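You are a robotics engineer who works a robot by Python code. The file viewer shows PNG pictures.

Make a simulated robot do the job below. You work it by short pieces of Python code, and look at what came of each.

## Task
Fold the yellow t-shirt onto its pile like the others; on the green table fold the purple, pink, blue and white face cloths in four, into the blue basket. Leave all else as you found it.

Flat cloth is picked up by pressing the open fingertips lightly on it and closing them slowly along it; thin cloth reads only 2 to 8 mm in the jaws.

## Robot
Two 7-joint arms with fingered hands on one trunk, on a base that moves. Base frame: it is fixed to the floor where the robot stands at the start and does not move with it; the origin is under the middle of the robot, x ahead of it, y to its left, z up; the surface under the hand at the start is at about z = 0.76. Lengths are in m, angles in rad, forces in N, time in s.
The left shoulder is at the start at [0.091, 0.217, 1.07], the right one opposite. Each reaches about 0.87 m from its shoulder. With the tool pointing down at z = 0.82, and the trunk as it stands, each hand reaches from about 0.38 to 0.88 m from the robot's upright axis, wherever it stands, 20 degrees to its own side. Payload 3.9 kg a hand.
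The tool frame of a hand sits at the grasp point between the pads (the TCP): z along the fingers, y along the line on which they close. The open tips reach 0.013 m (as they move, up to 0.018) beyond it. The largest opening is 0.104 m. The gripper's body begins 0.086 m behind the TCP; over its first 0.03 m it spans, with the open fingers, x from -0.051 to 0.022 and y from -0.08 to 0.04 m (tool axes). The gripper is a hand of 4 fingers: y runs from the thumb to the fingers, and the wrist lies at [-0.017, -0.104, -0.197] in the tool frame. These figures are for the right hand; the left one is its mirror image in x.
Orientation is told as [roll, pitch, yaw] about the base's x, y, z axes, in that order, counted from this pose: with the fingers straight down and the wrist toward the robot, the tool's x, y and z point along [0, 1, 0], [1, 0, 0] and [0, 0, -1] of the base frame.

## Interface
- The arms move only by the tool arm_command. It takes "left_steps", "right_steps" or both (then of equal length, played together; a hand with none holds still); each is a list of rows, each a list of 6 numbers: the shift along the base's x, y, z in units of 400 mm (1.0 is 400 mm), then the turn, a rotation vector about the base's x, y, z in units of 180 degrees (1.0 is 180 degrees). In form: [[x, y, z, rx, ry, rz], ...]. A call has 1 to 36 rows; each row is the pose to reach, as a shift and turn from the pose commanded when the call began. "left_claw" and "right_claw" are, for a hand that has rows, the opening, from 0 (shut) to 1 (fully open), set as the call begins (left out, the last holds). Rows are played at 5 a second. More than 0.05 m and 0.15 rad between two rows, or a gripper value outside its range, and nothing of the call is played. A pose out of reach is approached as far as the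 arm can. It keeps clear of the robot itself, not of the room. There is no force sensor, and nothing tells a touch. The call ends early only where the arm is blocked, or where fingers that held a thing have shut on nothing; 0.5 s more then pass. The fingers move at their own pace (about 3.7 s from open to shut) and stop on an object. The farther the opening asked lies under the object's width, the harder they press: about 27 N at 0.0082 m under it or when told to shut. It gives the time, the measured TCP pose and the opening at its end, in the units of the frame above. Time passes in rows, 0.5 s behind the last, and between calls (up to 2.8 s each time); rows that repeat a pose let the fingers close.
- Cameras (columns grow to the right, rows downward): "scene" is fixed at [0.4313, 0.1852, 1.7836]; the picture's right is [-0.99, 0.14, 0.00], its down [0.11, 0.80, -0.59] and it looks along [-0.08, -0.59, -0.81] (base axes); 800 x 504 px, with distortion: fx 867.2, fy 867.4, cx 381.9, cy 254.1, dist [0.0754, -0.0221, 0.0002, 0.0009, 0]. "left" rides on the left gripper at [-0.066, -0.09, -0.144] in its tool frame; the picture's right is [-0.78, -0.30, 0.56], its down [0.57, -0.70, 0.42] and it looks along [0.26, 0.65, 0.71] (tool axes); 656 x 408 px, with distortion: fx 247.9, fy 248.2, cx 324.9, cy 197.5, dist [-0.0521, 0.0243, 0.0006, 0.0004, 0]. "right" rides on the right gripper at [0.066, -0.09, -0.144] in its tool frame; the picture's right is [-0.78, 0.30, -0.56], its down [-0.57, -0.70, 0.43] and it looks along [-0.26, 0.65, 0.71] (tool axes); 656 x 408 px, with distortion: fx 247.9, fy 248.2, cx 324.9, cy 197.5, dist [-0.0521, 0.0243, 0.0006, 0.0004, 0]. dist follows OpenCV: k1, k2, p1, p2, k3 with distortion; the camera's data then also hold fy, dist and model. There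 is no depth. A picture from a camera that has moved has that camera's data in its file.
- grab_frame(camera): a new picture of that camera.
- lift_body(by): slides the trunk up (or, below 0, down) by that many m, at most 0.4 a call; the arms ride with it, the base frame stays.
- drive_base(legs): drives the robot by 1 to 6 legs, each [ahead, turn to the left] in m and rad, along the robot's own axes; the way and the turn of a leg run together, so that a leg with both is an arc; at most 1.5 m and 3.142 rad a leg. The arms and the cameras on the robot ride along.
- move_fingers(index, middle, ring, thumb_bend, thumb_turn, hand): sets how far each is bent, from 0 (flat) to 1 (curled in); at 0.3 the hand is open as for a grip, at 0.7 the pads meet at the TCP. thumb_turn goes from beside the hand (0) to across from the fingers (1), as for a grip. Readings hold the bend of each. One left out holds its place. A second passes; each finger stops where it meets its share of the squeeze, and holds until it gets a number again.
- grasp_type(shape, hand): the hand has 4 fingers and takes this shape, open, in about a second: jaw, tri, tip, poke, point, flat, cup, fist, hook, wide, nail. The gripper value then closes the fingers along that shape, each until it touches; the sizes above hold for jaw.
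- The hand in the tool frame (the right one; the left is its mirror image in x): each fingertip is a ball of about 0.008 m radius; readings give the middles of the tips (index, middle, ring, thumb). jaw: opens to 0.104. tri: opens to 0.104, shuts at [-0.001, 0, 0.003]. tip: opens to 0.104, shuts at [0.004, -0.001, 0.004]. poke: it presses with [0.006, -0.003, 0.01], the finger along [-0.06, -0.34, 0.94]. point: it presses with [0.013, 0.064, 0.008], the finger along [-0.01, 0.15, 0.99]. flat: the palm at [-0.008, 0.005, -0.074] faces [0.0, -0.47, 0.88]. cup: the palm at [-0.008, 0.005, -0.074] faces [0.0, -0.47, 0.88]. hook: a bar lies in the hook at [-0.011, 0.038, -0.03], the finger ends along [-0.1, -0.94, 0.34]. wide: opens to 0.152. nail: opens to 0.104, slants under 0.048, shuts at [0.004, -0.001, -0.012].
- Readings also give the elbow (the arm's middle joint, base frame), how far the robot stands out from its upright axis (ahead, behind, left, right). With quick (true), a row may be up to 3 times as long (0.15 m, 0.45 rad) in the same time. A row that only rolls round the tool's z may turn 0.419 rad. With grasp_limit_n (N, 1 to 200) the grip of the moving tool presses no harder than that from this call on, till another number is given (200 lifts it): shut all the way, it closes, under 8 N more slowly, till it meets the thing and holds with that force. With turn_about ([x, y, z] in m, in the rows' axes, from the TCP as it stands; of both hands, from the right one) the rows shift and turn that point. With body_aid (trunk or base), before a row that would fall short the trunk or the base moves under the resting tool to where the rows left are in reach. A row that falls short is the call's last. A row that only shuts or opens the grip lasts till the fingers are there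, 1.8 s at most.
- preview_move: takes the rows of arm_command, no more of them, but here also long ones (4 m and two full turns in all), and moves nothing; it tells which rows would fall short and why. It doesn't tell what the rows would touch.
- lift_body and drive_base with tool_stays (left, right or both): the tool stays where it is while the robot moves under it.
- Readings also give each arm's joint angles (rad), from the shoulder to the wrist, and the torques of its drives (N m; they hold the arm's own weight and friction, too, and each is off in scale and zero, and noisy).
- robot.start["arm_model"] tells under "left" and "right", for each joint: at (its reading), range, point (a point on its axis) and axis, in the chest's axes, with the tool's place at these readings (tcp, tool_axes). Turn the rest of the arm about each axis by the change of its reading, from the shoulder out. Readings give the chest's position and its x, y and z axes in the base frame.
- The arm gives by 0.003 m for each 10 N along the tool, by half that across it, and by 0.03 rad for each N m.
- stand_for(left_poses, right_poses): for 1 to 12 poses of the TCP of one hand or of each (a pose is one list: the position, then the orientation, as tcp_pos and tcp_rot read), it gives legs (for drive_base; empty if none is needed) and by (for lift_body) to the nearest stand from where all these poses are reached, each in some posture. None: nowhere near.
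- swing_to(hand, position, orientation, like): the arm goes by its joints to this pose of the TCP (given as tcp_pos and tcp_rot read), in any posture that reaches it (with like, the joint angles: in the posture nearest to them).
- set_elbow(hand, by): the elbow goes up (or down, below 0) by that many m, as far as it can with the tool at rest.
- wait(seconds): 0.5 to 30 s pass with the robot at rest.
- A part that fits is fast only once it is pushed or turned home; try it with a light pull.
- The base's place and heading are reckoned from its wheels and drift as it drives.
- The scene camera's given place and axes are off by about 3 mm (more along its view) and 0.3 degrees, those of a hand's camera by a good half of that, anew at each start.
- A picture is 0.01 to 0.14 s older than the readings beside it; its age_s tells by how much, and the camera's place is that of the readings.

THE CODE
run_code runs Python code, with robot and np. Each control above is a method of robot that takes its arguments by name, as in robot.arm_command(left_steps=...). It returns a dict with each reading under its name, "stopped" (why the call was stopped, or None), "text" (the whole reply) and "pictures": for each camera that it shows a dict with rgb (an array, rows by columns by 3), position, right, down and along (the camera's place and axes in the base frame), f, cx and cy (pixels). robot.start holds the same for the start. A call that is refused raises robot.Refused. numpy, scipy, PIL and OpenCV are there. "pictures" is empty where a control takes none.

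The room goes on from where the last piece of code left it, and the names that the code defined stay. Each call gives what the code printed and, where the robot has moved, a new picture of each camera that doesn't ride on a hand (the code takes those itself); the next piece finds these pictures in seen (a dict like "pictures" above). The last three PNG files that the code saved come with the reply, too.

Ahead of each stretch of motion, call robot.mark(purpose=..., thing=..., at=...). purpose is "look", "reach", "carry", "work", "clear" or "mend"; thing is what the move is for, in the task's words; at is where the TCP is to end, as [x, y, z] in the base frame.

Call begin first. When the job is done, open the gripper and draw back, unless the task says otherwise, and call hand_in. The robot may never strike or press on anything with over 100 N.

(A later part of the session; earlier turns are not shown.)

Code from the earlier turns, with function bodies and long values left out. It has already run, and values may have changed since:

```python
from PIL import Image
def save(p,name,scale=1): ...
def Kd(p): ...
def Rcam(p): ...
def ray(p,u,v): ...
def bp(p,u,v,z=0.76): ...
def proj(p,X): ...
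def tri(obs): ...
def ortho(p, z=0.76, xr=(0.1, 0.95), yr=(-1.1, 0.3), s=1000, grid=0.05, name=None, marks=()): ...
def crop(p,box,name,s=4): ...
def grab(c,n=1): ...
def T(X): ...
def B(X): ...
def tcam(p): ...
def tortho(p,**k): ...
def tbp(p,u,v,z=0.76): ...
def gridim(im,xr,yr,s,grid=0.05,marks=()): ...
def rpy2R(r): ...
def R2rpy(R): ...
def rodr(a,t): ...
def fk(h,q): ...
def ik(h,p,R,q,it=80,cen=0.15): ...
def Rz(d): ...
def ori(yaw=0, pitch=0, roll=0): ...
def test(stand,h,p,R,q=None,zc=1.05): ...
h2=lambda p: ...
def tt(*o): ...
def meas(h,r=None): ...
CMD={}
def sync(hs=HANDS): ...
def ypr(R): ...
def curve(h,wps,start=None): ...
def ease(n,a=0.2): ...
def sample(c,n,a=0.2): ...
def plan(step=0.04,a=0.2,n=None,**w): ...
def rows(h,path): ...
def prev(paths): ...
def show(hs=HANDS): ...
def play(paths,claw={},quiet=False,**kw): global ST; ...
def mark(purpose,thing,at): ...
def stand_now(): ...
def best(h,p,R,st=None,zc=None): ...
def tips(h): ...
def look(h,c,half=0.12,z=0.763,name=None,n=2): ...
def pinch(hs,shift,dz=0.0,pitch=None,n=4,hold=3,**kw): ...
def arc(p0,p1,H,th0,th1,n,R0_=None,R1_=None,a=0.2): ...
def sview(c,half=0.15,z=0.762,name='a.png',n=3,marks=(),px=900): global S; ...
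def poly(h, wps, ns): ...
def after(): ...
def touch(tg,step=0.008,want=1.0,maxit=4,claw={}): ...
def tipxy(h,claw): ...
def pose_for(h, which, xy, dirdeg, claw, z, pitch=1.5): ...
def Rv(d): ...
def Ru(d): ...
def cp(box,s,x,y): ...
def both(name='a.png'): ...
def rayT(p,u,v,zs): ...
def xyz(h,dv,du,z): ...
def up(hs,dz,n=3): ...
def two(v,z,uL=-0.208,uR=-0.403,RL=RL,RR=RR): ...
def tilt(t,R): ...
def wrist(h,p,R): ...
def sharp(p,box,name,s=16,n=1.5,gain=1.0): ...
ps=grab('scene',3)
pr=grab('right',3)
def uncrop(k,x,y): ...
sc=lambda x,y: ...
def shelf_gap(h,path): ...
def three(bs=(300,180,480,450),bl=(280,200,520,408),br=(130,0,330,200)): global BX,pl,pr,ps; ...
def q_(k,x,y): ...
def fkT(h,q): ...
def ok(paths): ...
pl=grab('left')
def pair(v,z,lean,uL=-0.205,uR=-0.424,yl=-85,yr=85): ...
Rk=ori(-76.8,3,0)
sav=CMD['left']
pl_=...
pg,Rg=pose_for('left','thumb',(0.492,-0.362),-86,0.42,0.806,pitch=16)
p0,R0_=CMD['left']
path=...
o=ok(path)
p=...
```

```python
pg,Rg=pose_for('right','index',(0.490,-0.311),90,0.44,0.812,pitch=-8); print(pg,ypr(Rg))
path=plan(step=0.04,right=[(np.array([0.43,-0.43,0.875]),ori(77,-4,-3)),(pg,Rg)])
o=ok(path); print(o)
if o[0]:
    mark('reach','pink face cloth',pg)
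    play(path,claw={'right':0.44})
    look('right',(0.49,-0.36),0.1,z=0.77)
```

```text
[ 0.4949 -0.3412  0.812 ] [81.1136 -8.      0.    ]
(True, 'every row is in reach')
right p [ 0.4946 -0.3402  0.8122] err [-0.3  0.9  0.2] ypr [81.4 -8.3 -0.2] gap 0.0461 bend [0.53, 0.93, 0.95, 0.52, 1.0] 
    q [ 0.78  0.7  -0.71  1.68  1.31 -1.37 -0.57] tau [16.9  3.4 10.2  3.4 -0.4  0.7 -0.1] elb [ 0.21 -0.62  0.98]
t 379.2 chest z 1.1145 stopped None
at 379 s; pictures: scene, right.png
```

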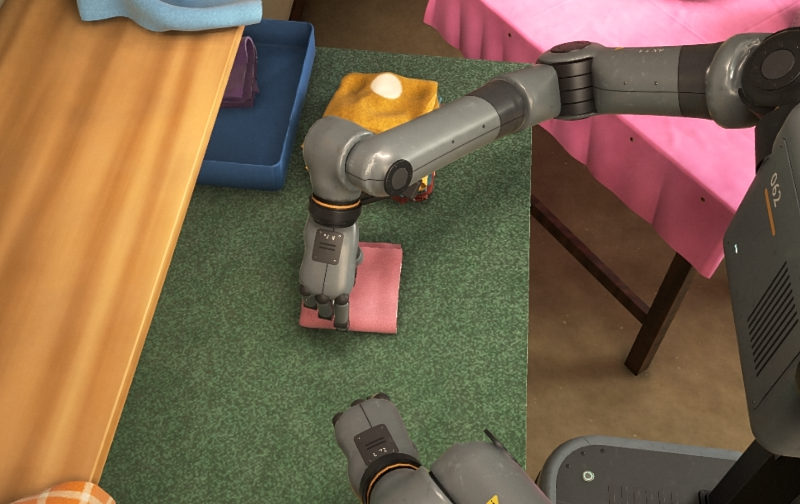

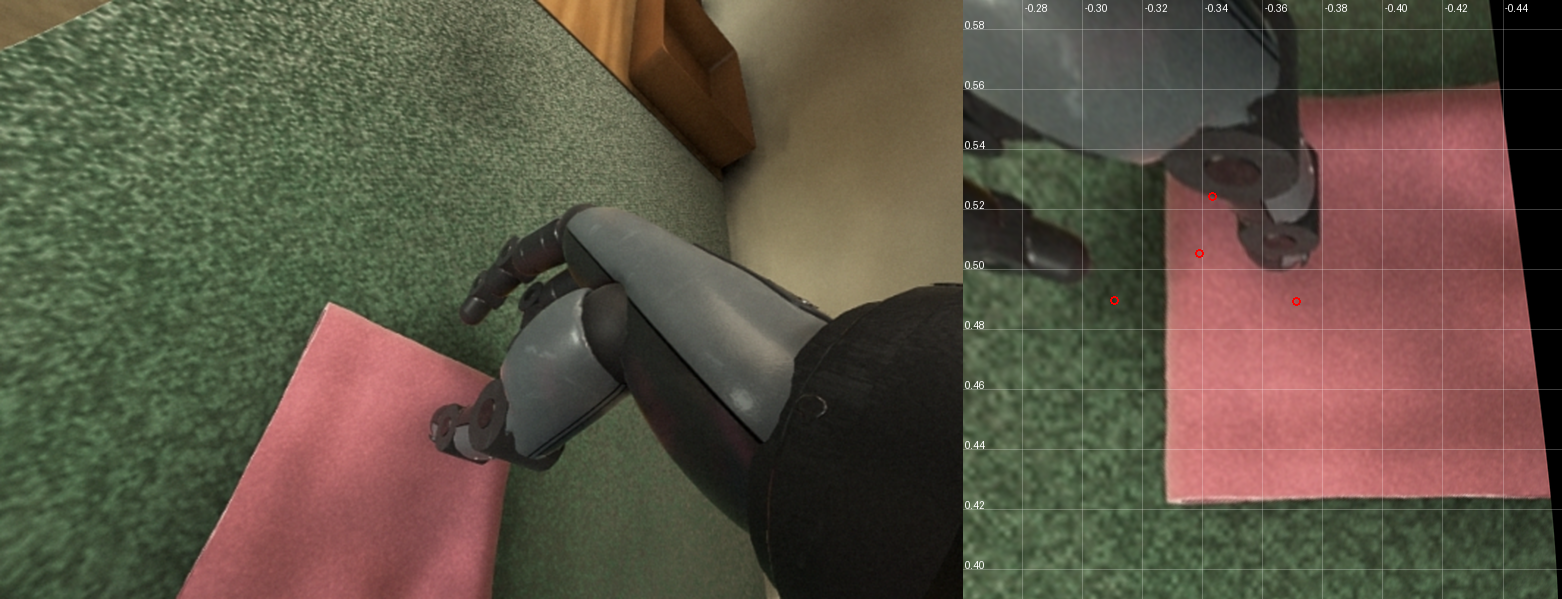

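```python
pg,Rg=pose_for('right','index',(0.490,-0.3175),90,0.44,0.7785,pitch=-8)
touch({'right':(pg,Rg)},want=1.0)
pinch(['right'],-0.016,dz=0.0,pitch=-7,n=5,hold=4,grasp_limit_n=12)
look('right',(0.49,-0.36),0.1,z=0.77,n=1); p=grab('left',2); sharp(p,(310,70,440,200),'left.png',7,n=0.5); print(tips('right'))
```

```text
z {'right': (np.float64(0.7785), np.float64(1.1))}
right p [ 0.4951 -0.3471  0.7796] err [0.2 0.5 1.1] ypr [81.4 -8.3 -0.3] gap 0.0461 bend [0.53, 0.93, 0.95, 0.52, 1.0] 
    q [ 0.74  0.68 -0.73  1.64  1.28 -1.32 -0.62] tau [16.9  2.7  9.2  3.1 -0.3  0.6 -0.1] elb [ 0.2  -0.61  0.97]
t 380.7 chest z 1.1145 stopped None
right p [ 0.4919 -0.3631  0.7805] err [-0.6  0.3  2. ] ypr [81.3 -7.4 -0.1] gap 0.0007 bend [0.65, 0.93, 0.95, 0.66, 1.0] 
    q [ 0.71  0.72 -0.7   1.66  1.31 -1.32 -0.65] tau [15.8  3.4  8.6  2.6 -0.5  0.4 -0.1] elb [ 0.2  -0.63  0.97]
t 382.9 chest z 1.1146 stopped None
[[ 0.4854 -0.3554  0.7741]
 [ 0.5026 -0.3627  0.8269]
 [ 0.5215 -0.3671  0.8348]
 [ 0.4901 -0.3798  0.7783]]
at 383 s; pictures: scene, right.png, left.png
```

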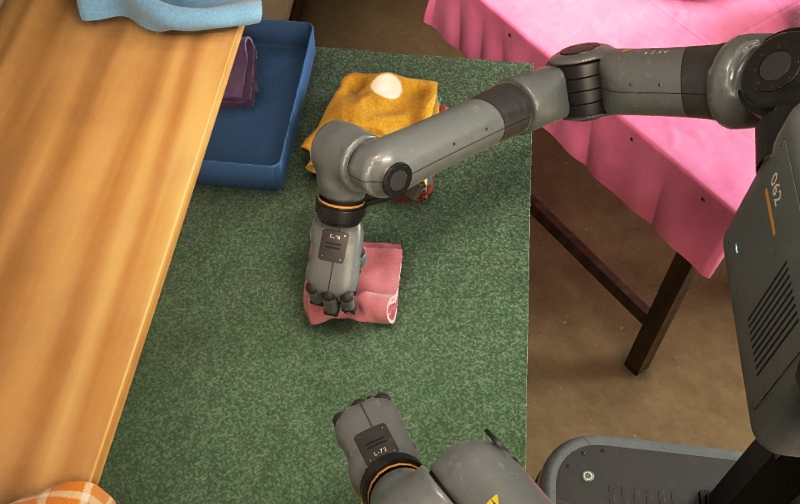

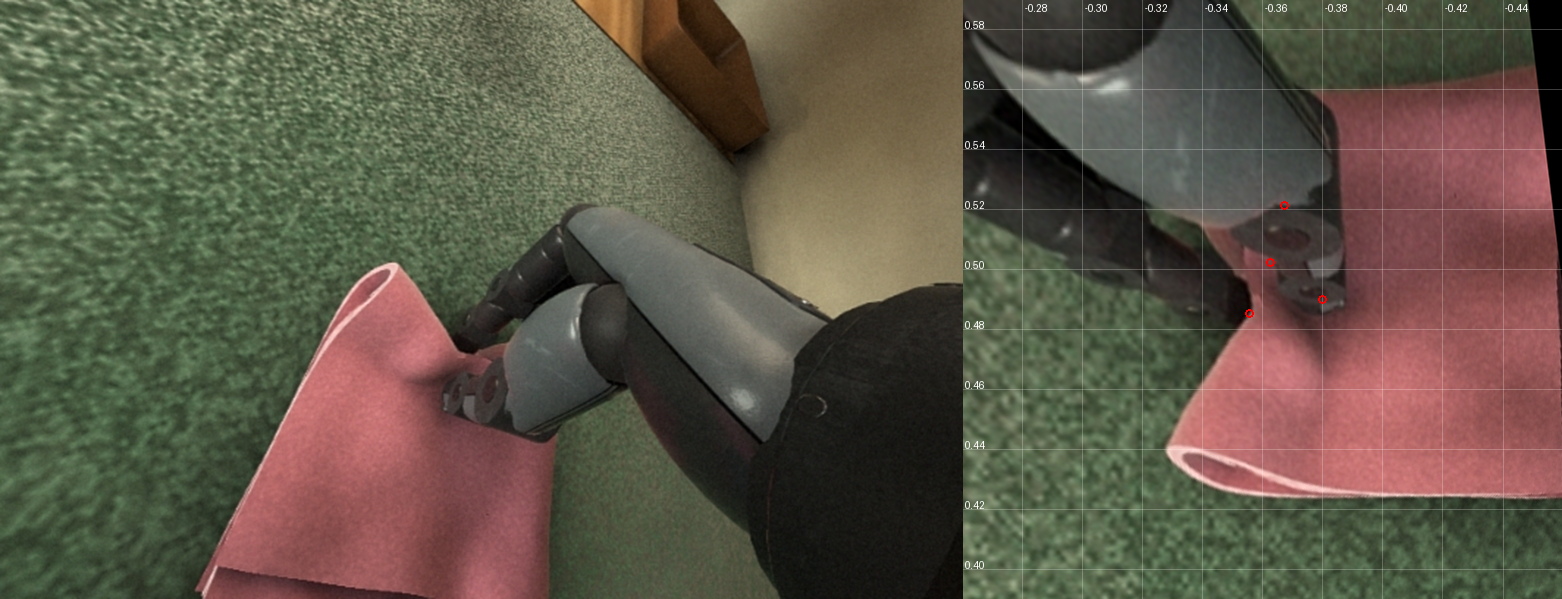

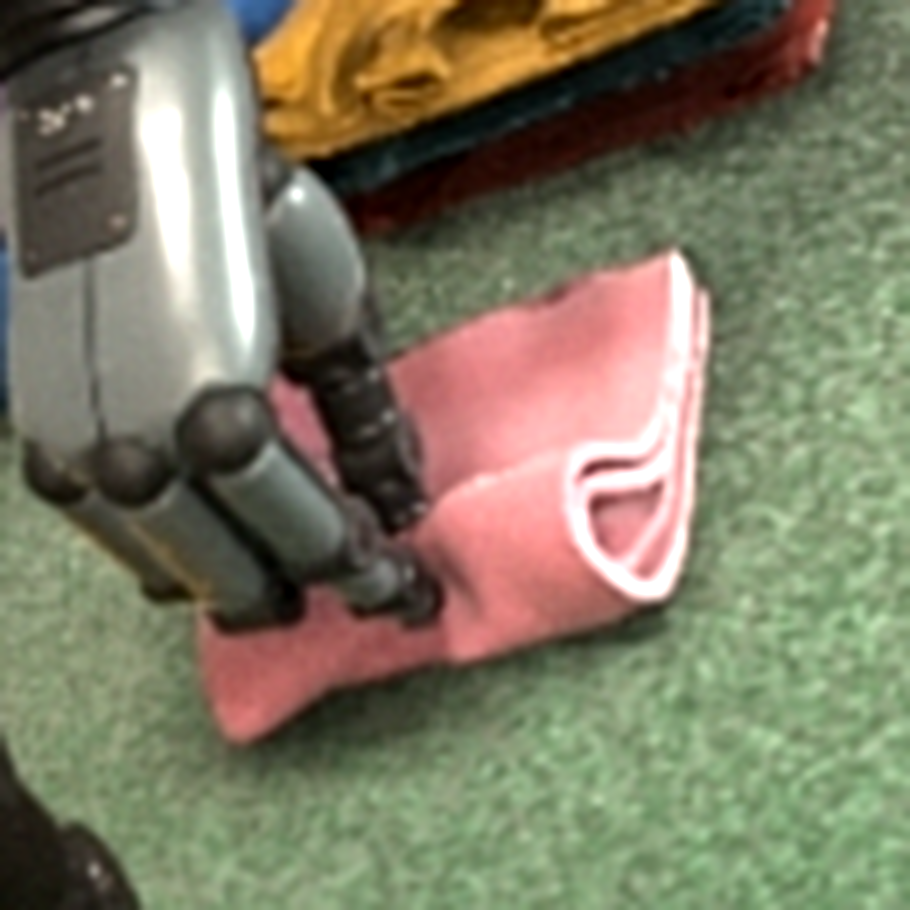

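```python
p0,R0_=CMD['right']
pr_=poly('right',[(p0+[0,0,0.008],R0_)],[2])
sav=CMD['right']; CMD['right']=pr_[-1]
pr_+=plan(step=0.028,right=[(np.array([0.492,-0.40,0.86]),ori(78,-3)),(np.array([0.505,-0.42,0.93]),ori(50,5)),(np.array([0.535,-0.44,0.962]),tilt(16,ori(10))),(np.array([0.555,-0.47,0.968]),tilt(26,ori(-20)))])['right']; CMD['right']=sav
path={'right':pr_}; o=ok(path); print(o,len(pr_),shelf_gap('right',[(p+[0.115,0,0],R) for p,R in pr_[-1:]]),shelf_gap('left',[(CMD['left'][0]+[0.115,0,0],CMD['left'][1])]))
if o[0]:
    mark('carry','pink face cloth',(0.67,-0.47,0.968))
    play(path,quiet=True)
    ST=robot.drive_base(legs=[[0.113,0]]); after()
    three(bs=(190,60,340,260),bl=(200,0,450,200),br=(150,200,420,408))
```

```text
(True, 'every row is in reach') 32 [0.022] [0.073]
stand [ 0.0307 -0.2501 -0.2519] 1.1147
left p [ 0.5296 -0.0986  0.896 ] err [0. 0. 0.] ypr [-58.   12.2  -5. ] gap 0.0425 bend [0.54, 0.93, 0.95, 0.55, 1.0] 
    q [ 1.28  1.63 -1.43  2.26  1.97 -0.44 -0.35] tau [ 8.3  3.8  6.1 -1.1 -0.9  1.   0.1] elb [0.22 0.24 1.19]
right p [ 0.667  -0.4686  0.9692] err [0. 0. 0.] ypr [-21.8  24.5   9.1] gap 0.0 bend [0.7, 1.0, 1.0, 0.68, 1.0] 
    q [ 0.47  0.74 -0.48  2.08  0.02 -1.42  1.16] tau [14.2  3.8  8.4  3.8 -0.9  0.8 -0.1] elb [ 0.25 -0.64  0.93]
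t 392.1 chest z 1.1147 stopped None
at 393 s; pictures: scene, scene.png, left.png, right.png
```

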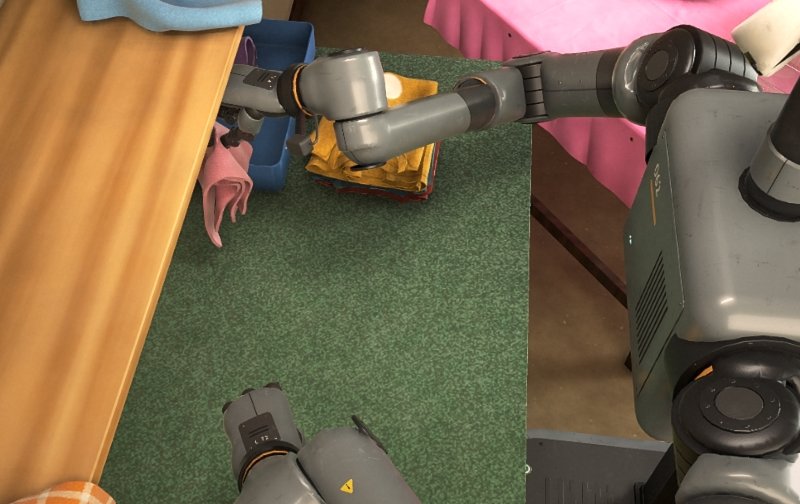

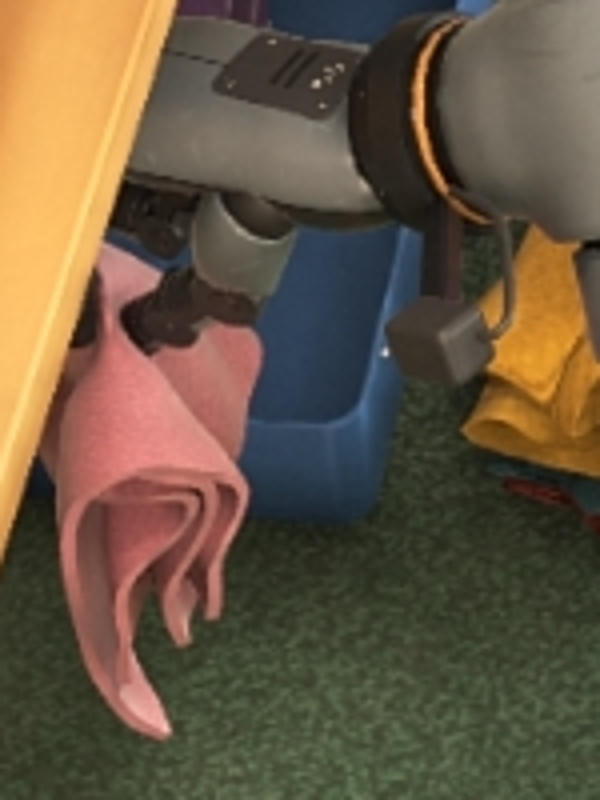

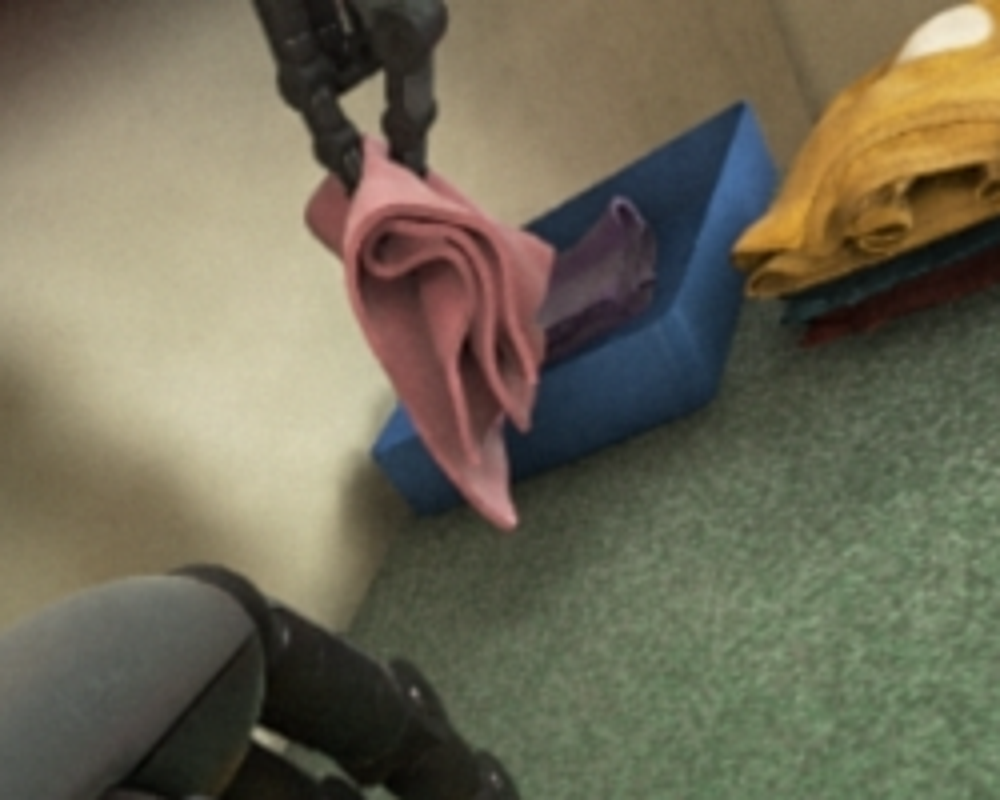

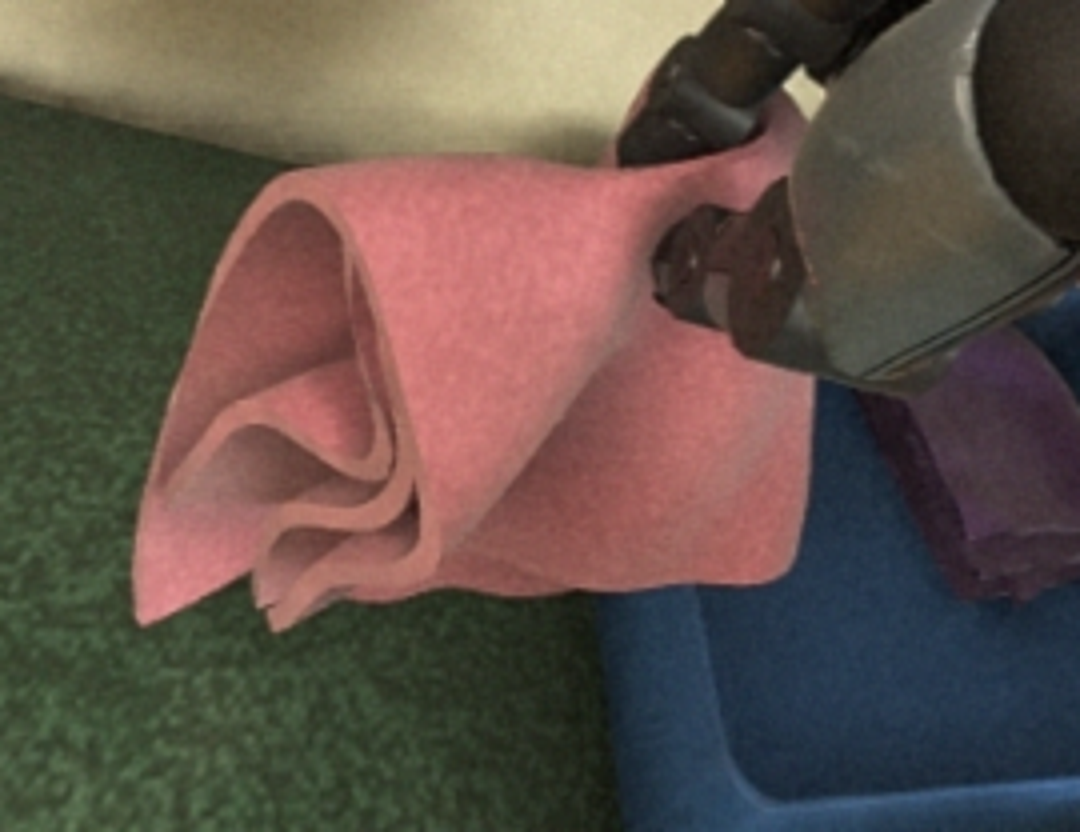

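```python
print(tt(q_('s',162,738), q_('l',510,527), q_('r',145,625)))
```

```text
(array([ 0.6709, -0.4115,  0.815 ]), array([0.008 , 0.0178, 0.0101]))
at 393 s; pictures: none, as the robot has not moved
```

```python
three()
show()
print(tt(q_('s',162,738), q_('l',510,527)));print(tt(q_('l',510,527), q_('r',145,625)));print(tt(q_('s',162,738), q_('r',145,625)))
```

```text
left p [ 0.5296 -0.0986  0.896 ] err [0. 0. 0.] ypr [-58.   12.2  -5. ] gap 0.0425 bend [0.54, 0.93, 0.95, 0.55, 1.0] 
    q [ 1.28  1.63 -1.43  2.26  1.97 -0.44 -0.35] tau [ 8.3  3.8  6.1 -1.1 -0.9  1.   0.1] elb [0.22 0.24 1.19]
right p [ 0.667  -0.4686  0.9692] err [0. 0. 0.] ypr [-21.8  24.5   9.1] gap 0.0 bend [0.7, 1.0, 1.0, 0.68, 1.0] 
    q [ 0.47  0.74 -0.48  2.08  0.02 -1.42  1.16] tau [14.2  3.8  8.4  3.8 -0.9  0.8 -0.1] elb [ 0.25 -0.64  0.93]
t 392.1 chest z 1.1147 stopped None
(array([ 0.4109, -0.0249,  1.1559]), array([0.0428, 0.0428]))
(array([ 0.4956, -0.2071,  1.0163]), array([0.1846, 0.1846]))
(array([ 0.5175, -0.2745,  1.    ]), array([0.1252, 0.1252]))
at 395 s; pictures: scene.png, left.png, right.png
```

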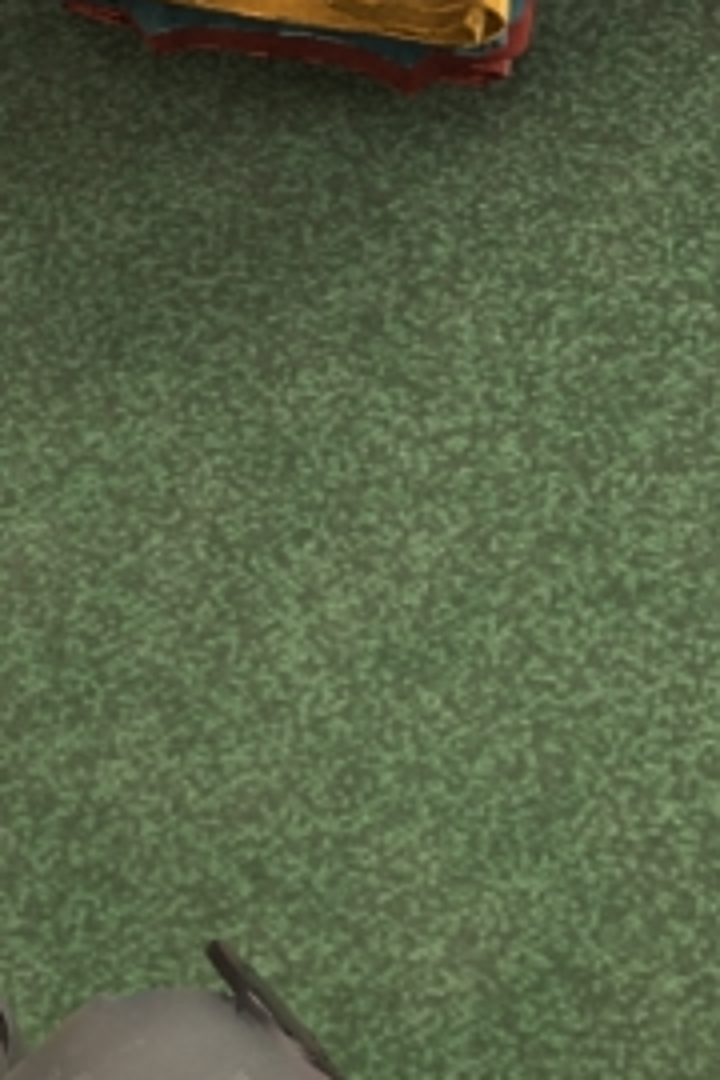

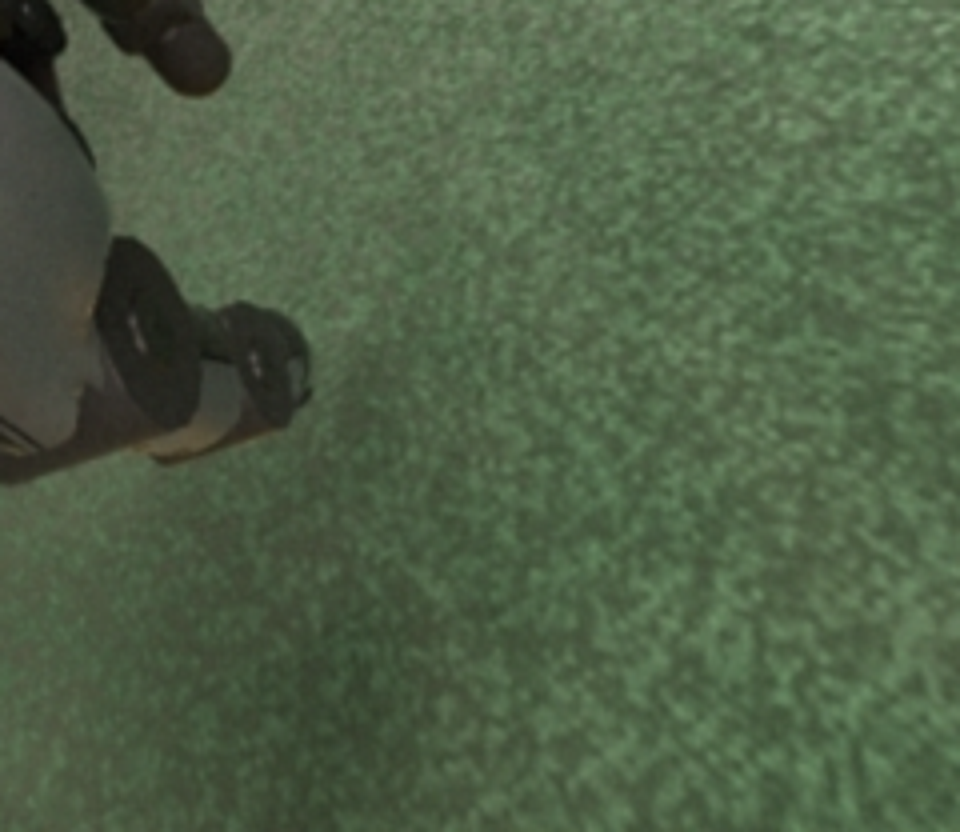

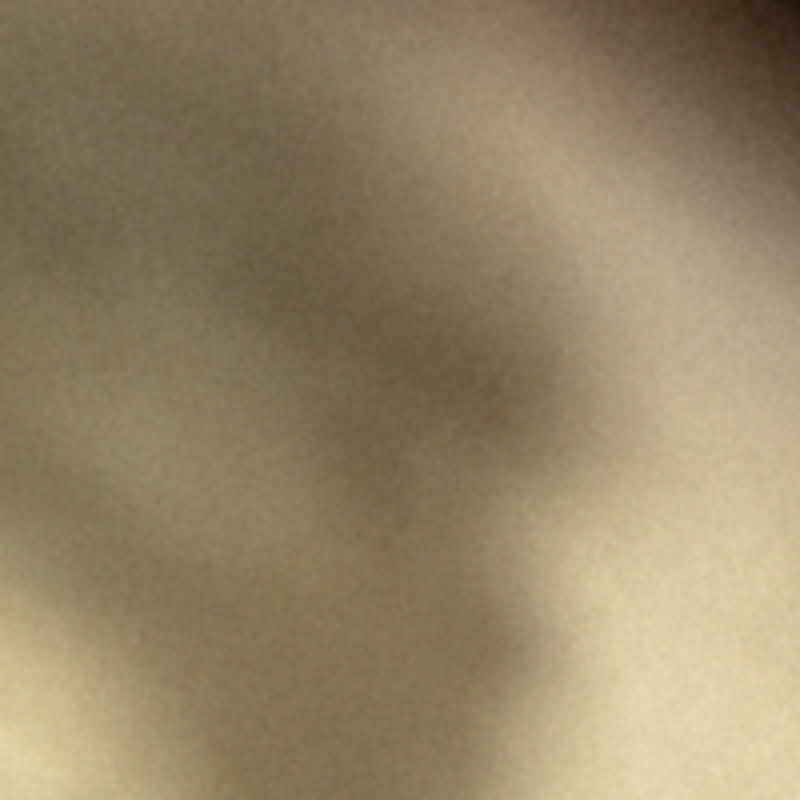

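```python
for k,p in (('scene',ps),('left',pl),('right',pr)):
    a=Image.fromarray(p['rgb']); a.resize((a.width*2,a.height*2),Image.LANCZOS).save(k+'.png')
    print(k,proj(p,B(np.array([[0.667,-0.469,0.969],[0.667,-0.469,0.82]]))).round(0))
```

```text
scene [[220. 139.]
 [236. 212.]]
left [[300.  38.]
 [342. 107.]]
right [[323. 247.]
 [246. 348.]]
at 395 s; pictures: scene.png, left.png, right.png
```

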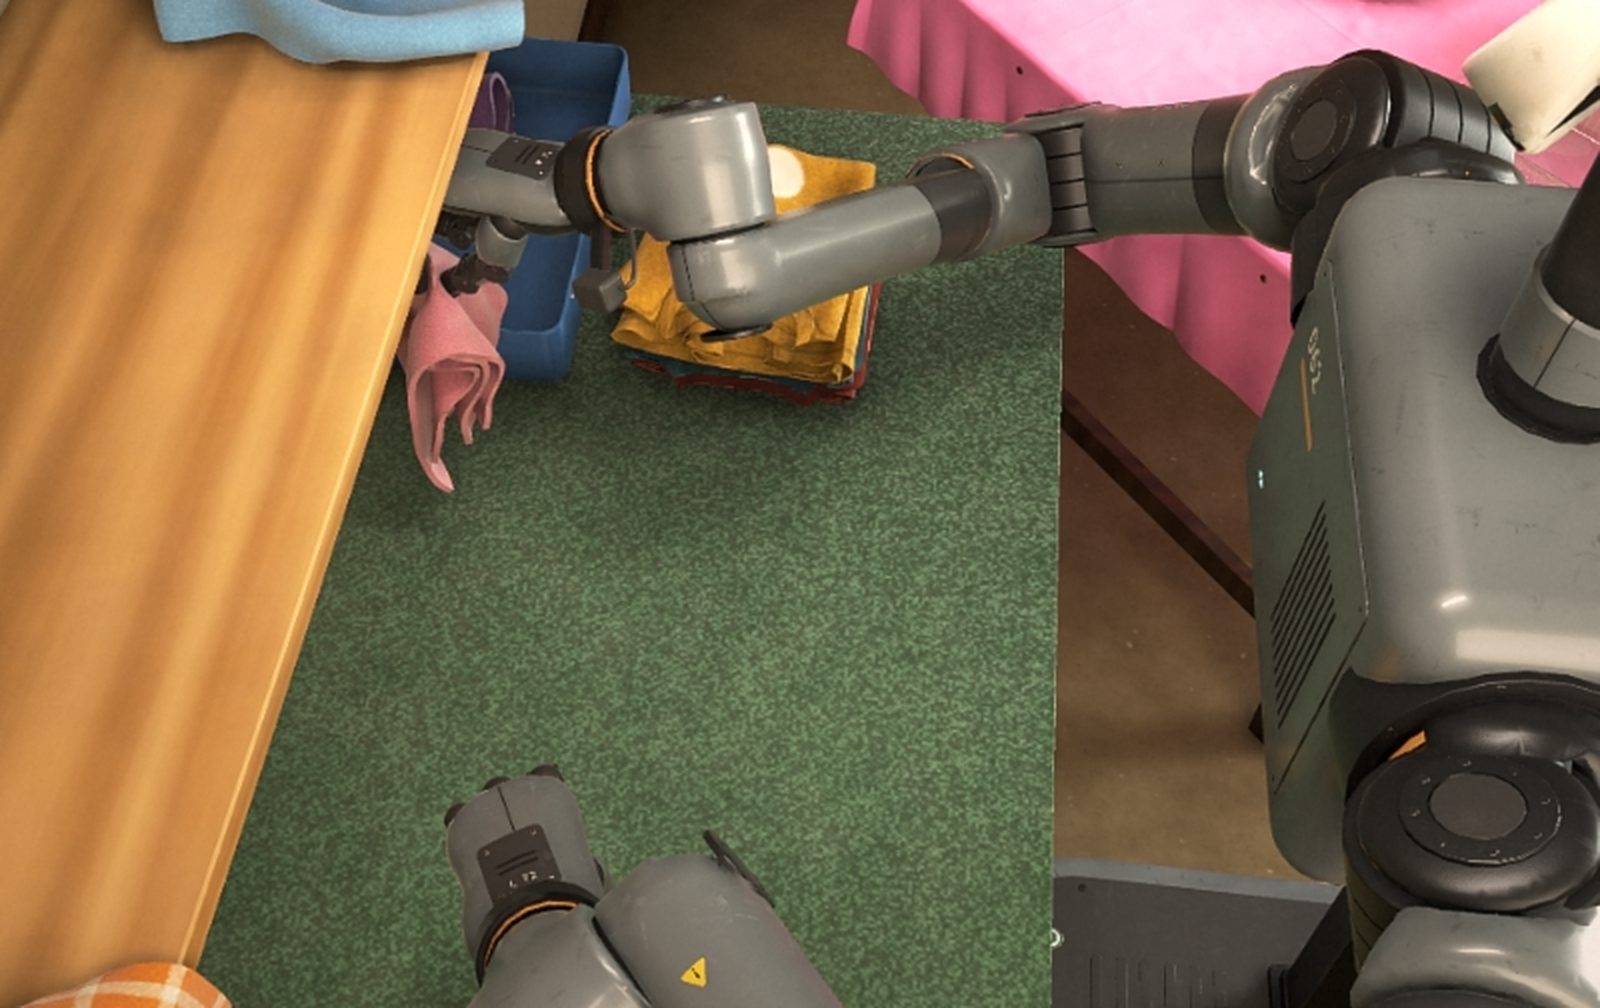

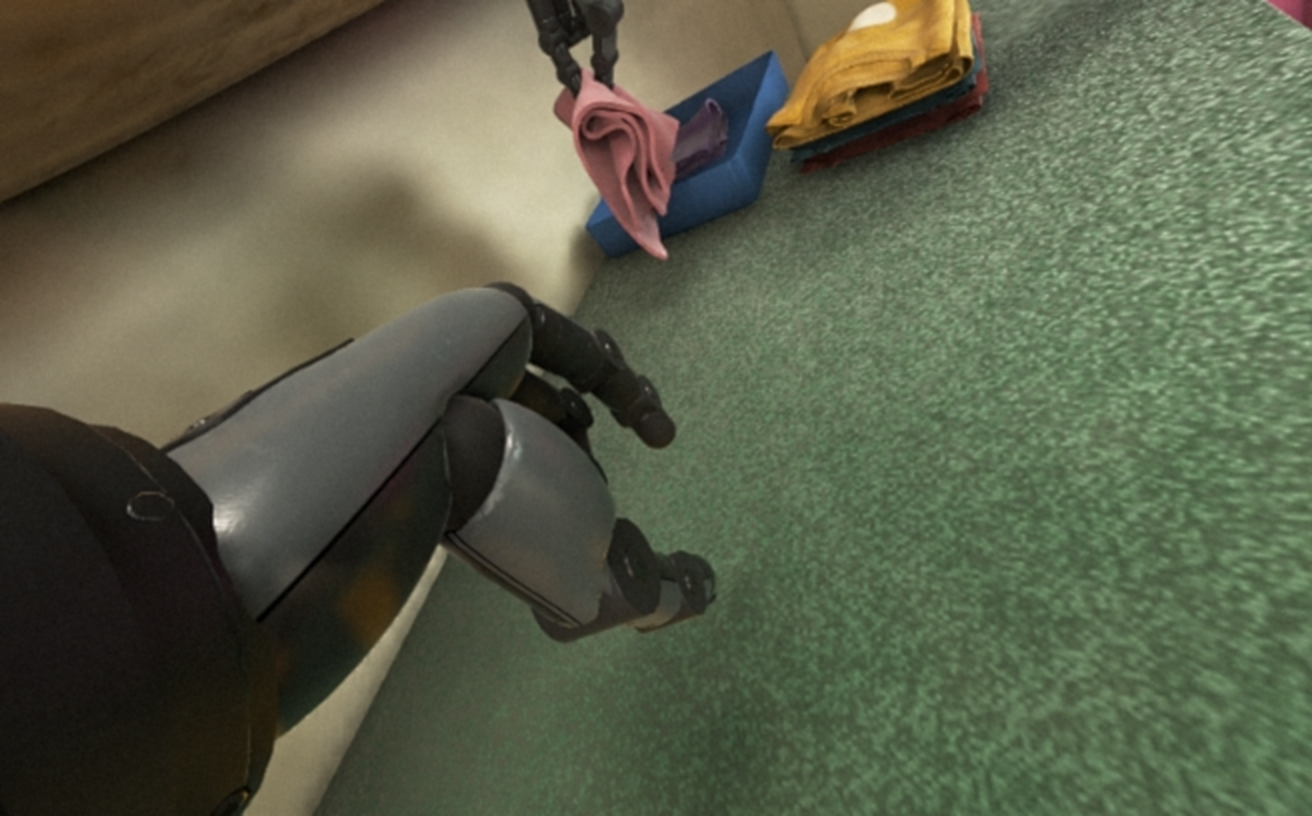

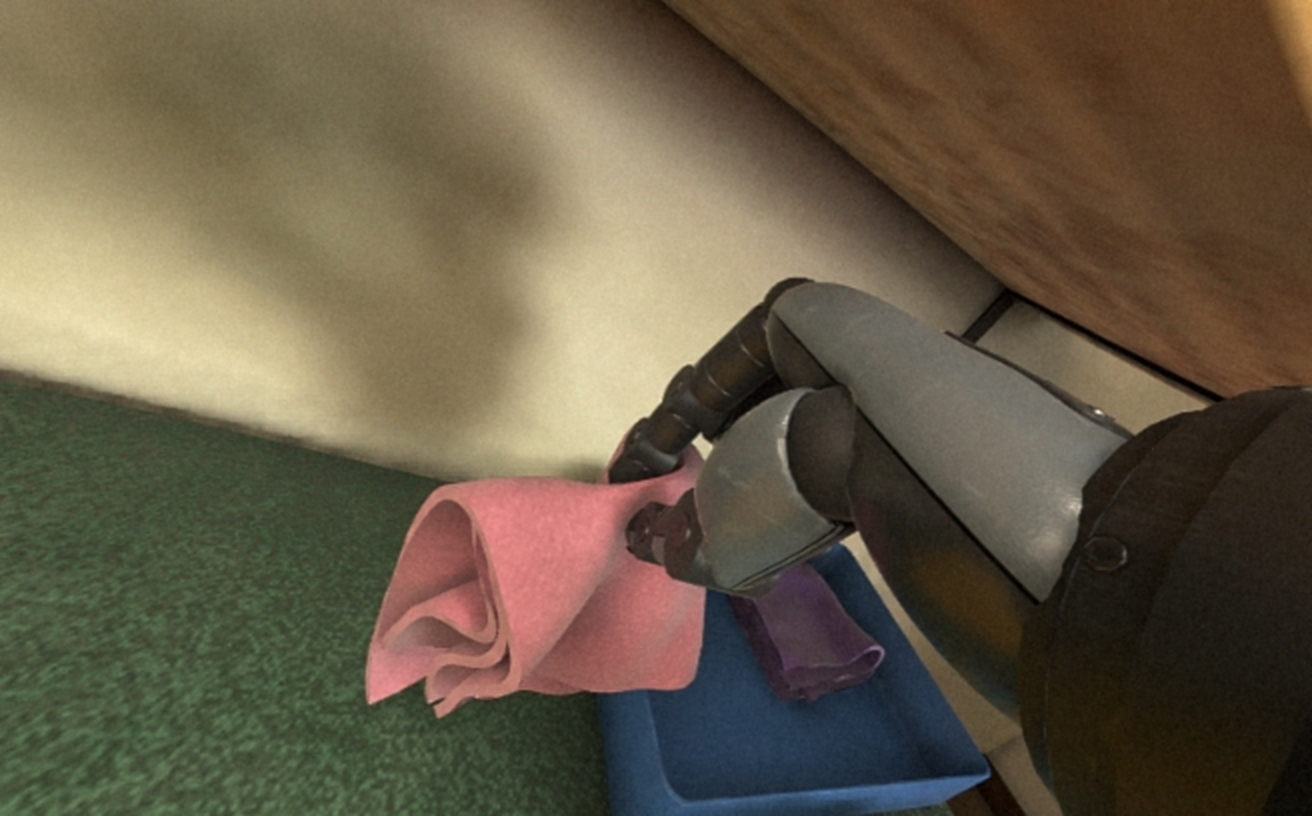

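```python
print(tt((ps,449/2,489/2),(pl,665/2,258/2),(pr,368/2,703/2)))
print(tt((ps,449/2,489/2),(pr,368/2,703/2)),tt((pl,665/2,258/2),(pr,368/2,703/2)))
print(tt((ps,468/2,443/2),(pl,662/2,214/2),(pr,438/2,715/2)))
print(tt((pl,678/2,124/2),(pr,694/2,684/2)))
for xy in [(680,800),(987,770),(640,692),(845,548)]: print(tbp(pr,xy[0]/2,xy[1]/2,0.817))
for xy in [(785,695),(880,655),(805,568),(735,600)]: print(tbp(pr,xy[0]/2,xy[1]/2,0.79))
sharp(pr,(330,250,510,408),'right.png',6)
```

```text
(array([ 0.6728, -0.414 ,  0.8118]), array([0.0018, 0.0065, 0.0056]))
(array([ 0.6707, -0.4164,  0.8095]), array([0.0025, 0.0025])) (array([ 0.6734, -0.4134,  0.8109]), array([0.006, 0.006]))
(array([ 0.6576, -0.4338,  0.8446]), array([0.0009, 0.0095, 0.0101]))
(array([ 0.6512, -0.5415,  0.8827]), array([0.0066, 0.0066]))
[ 0.6189 -0.5703  0.817 ]
[ 0.6153 -0.8846  0.817 ]
[ 0.6728 -0.5595  0.817 ]
[ 0.8387 -0.8879  0.817 ]
[ 0.6856 -0.7149  0.79  ]
[ 0.7253 -0.878   0.79  ]
[ 0.8221 -0.8326  0.79  ]
[ 0.7676 -0.7018  0.79  ]
at 395 s; pictures: right.png
```

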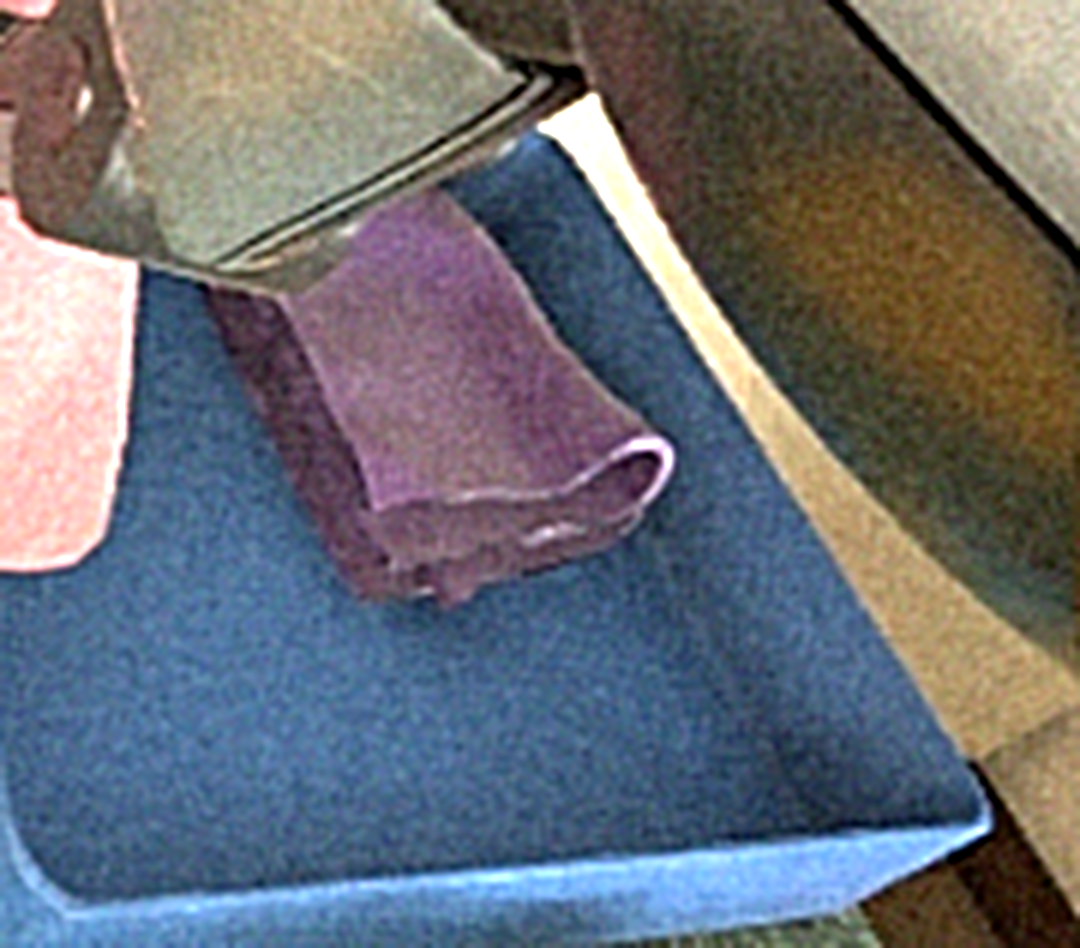

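```python
R_=lambda t,y=-20: tilt(t,ori(y))
pp=plan(step=0.022,right=[((0.657,-0.53,0.986),R_(36)),((0.657,-0.61,0.987),R_(37)),((0.664,-0.648,0.968),R_(30)),((0.668,-0.652,0.943),R_(25))])
print(len(pp['right']),ok(pp),shelf_gap('right',pp['right']))
print(np.array([p for p,R in pp['right']]).round(3))
```

```text
13 (True, 'every row is in reach') [0.024 0.028 0.03  0.029 0.029 0.029 0.029 0.029 0.03  0.037 0.036 0.039 0.041]
[[ 0.666 -0.474  0.972]
 [ 0.663 -0.486  0.976]
 [ 0.659 -0.504  0.982]
 [ 0.657 -0.524  0.986]
 [ 0.657 -0.545  0.986]
 [ 0.657 -0.565  0.987]
 [ 0.657 -0.585  0.987]
 [ 0.657 -0.606  0.987]
 [ 0.658 -0.626  0.984]
 [ 0.662 -0.643  0.974]
 [ 0.665 -0.65   0.961]
 [ 0.667 -0.652  0.949]
 [ 0.668 -0.652  0.943]]
at 395 s; pictures: scene
```

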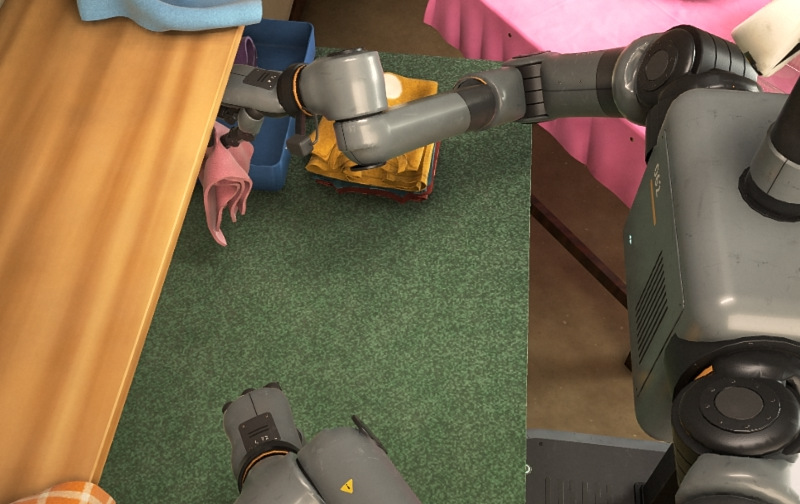

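```python
pp=plan(step=0.02,right=[((0.657,-0.53,0.987),R_(36)),((0.657,-0.63,0.989),R_(37)),((0.664,-0.656,0.972),R_(31)),((0.668,-0.656,0.945),R_(25))])
print(len(pp['right']),ok(pp),shelf_gap('right',pp['right']).min())
mark('carry','pink face cloth',(0.668,-0.656,0.945)); play(pp)
three((120,20,330,230),(250,0,450,160),(130,200,450,408))
```

```text
15 (True, 'every row is in reach') 0.024
right p [ 0.6683 -0.6557  0.9437] err [ 0.3  0.3 -1.3] ypr [-21.9  23.4   8.9] gap 0.0 bend [0.7, 1.0, 1.0, 0.68, 1.0] 
    q [ 0.17  1.04 -0.14  1.97  0.36 -1.01  1.01] tau [12.5  7.6 10.7  2.9 -0.8  0.9 -0.1] elb [ 0.17 -0.72  0.97]
t 398.5 chest z 1.115 stopped None
at 399 s; pictures: scene, scene.png, left.png, right.png
```

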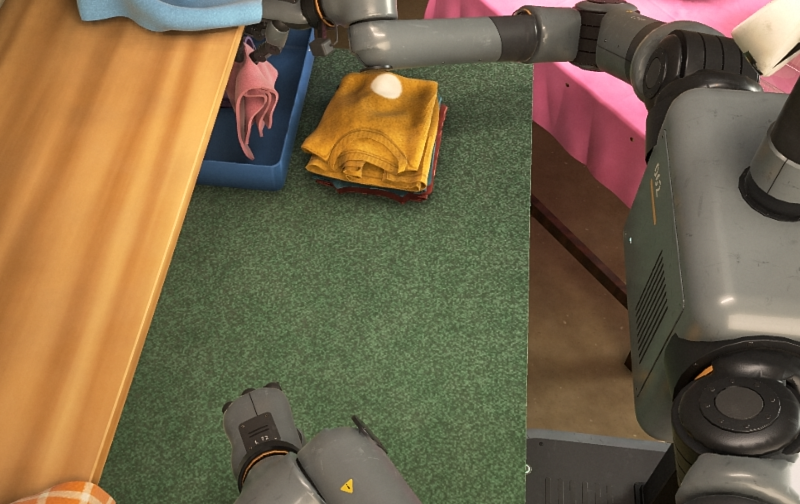

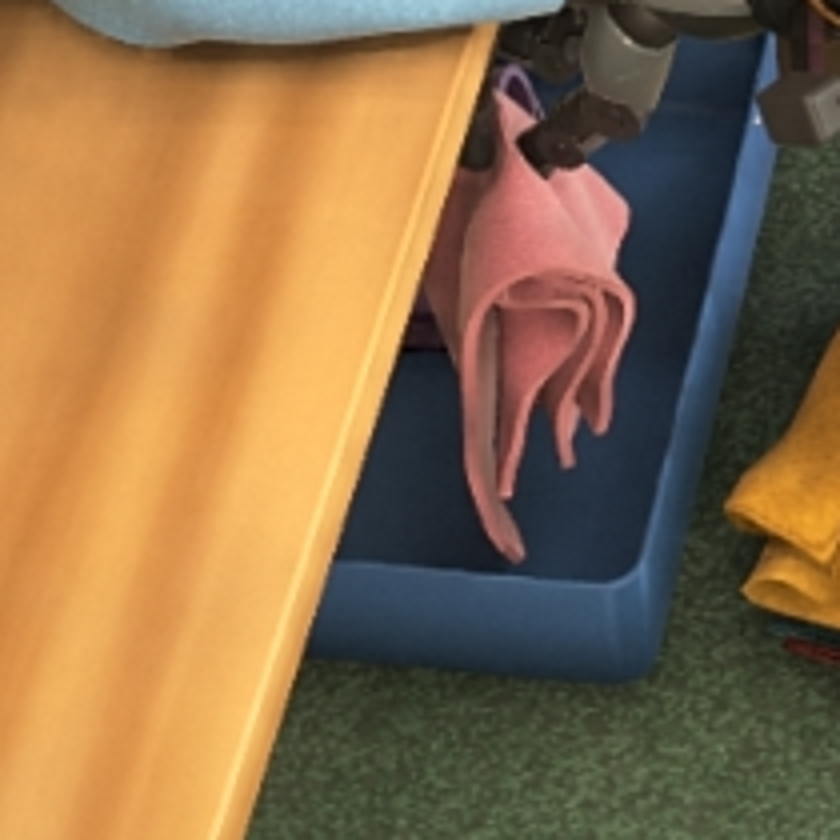

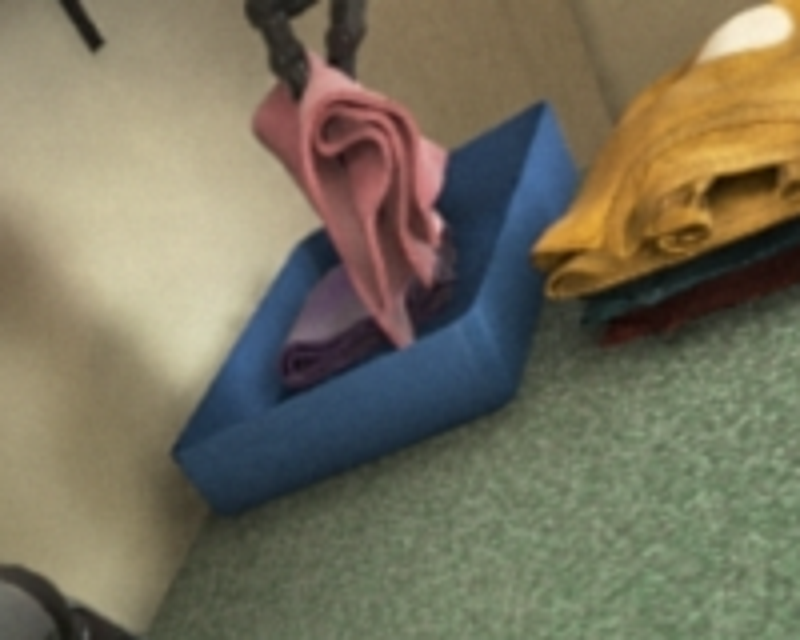

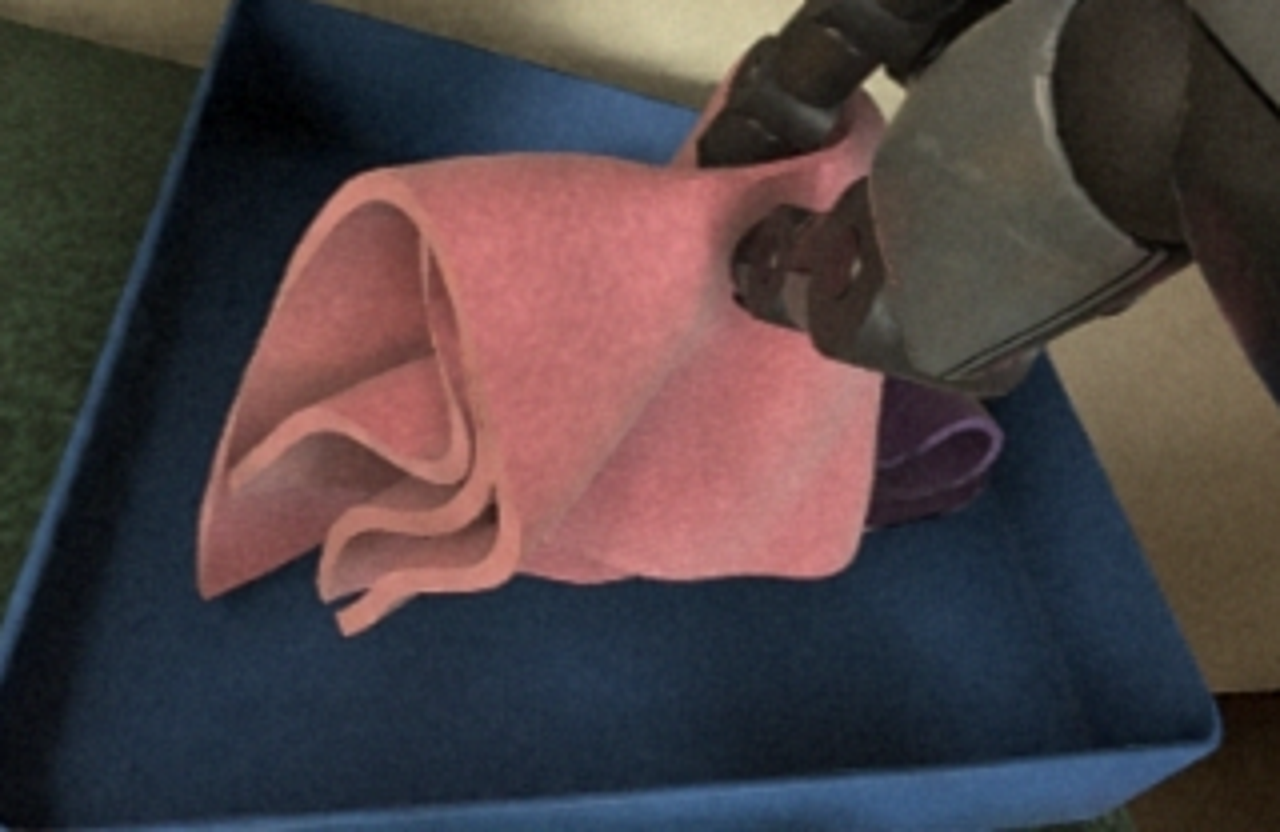

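```python
print(tt(q_('s',517,558),q_('r',207,597)),tt(q_('s',568,466),q_('r',325,597)))
pp=plan(step=0.022,right=[((0.678,-0.656,0.911),R_(23,-21)),((0.727,-0.655,0.862),R_(19,-22)),((0.788,-0.654,0.816),R_(14,-22))])
print(len(pp['right']),ok(pp),shelf_gap('right',pp['right']).min())
mark('carry','pink face cloth',(0.788,-0.654,0.816)); play(pp)
three((120,20,330,230),(250,0,450,160),(130,150,450,408))
```

```text
(array([ 0.6749, -0.6013,  0.7834]), array([0.005, 0.005])) (array([ 0.6561, -0.618 ,  0.8207]), array([0.0026, 0.0026]))
10 (True, 'every row is in reach') 0.045
right p [ 0.7884 -0.6539  0.8153] err [ 0.4  0.1 -0.7] ypr [-22.6  12.8   5.3] gap 0.0 bend [0.7, 1.0, 1.0, 0.68, 1.0] 
    q [ 0.64  0.74 -0.48  1.2   0.37 -0.87  0.86] tau [18.4  7.   8.3  4.  -0.8  0.9 -0.1] elb [ 0.29 -0.64  0.96]
t 402.2 chest z 1.115 stopped None
at 402 s; pictures: scene, scene.png, left.png, right.png
```

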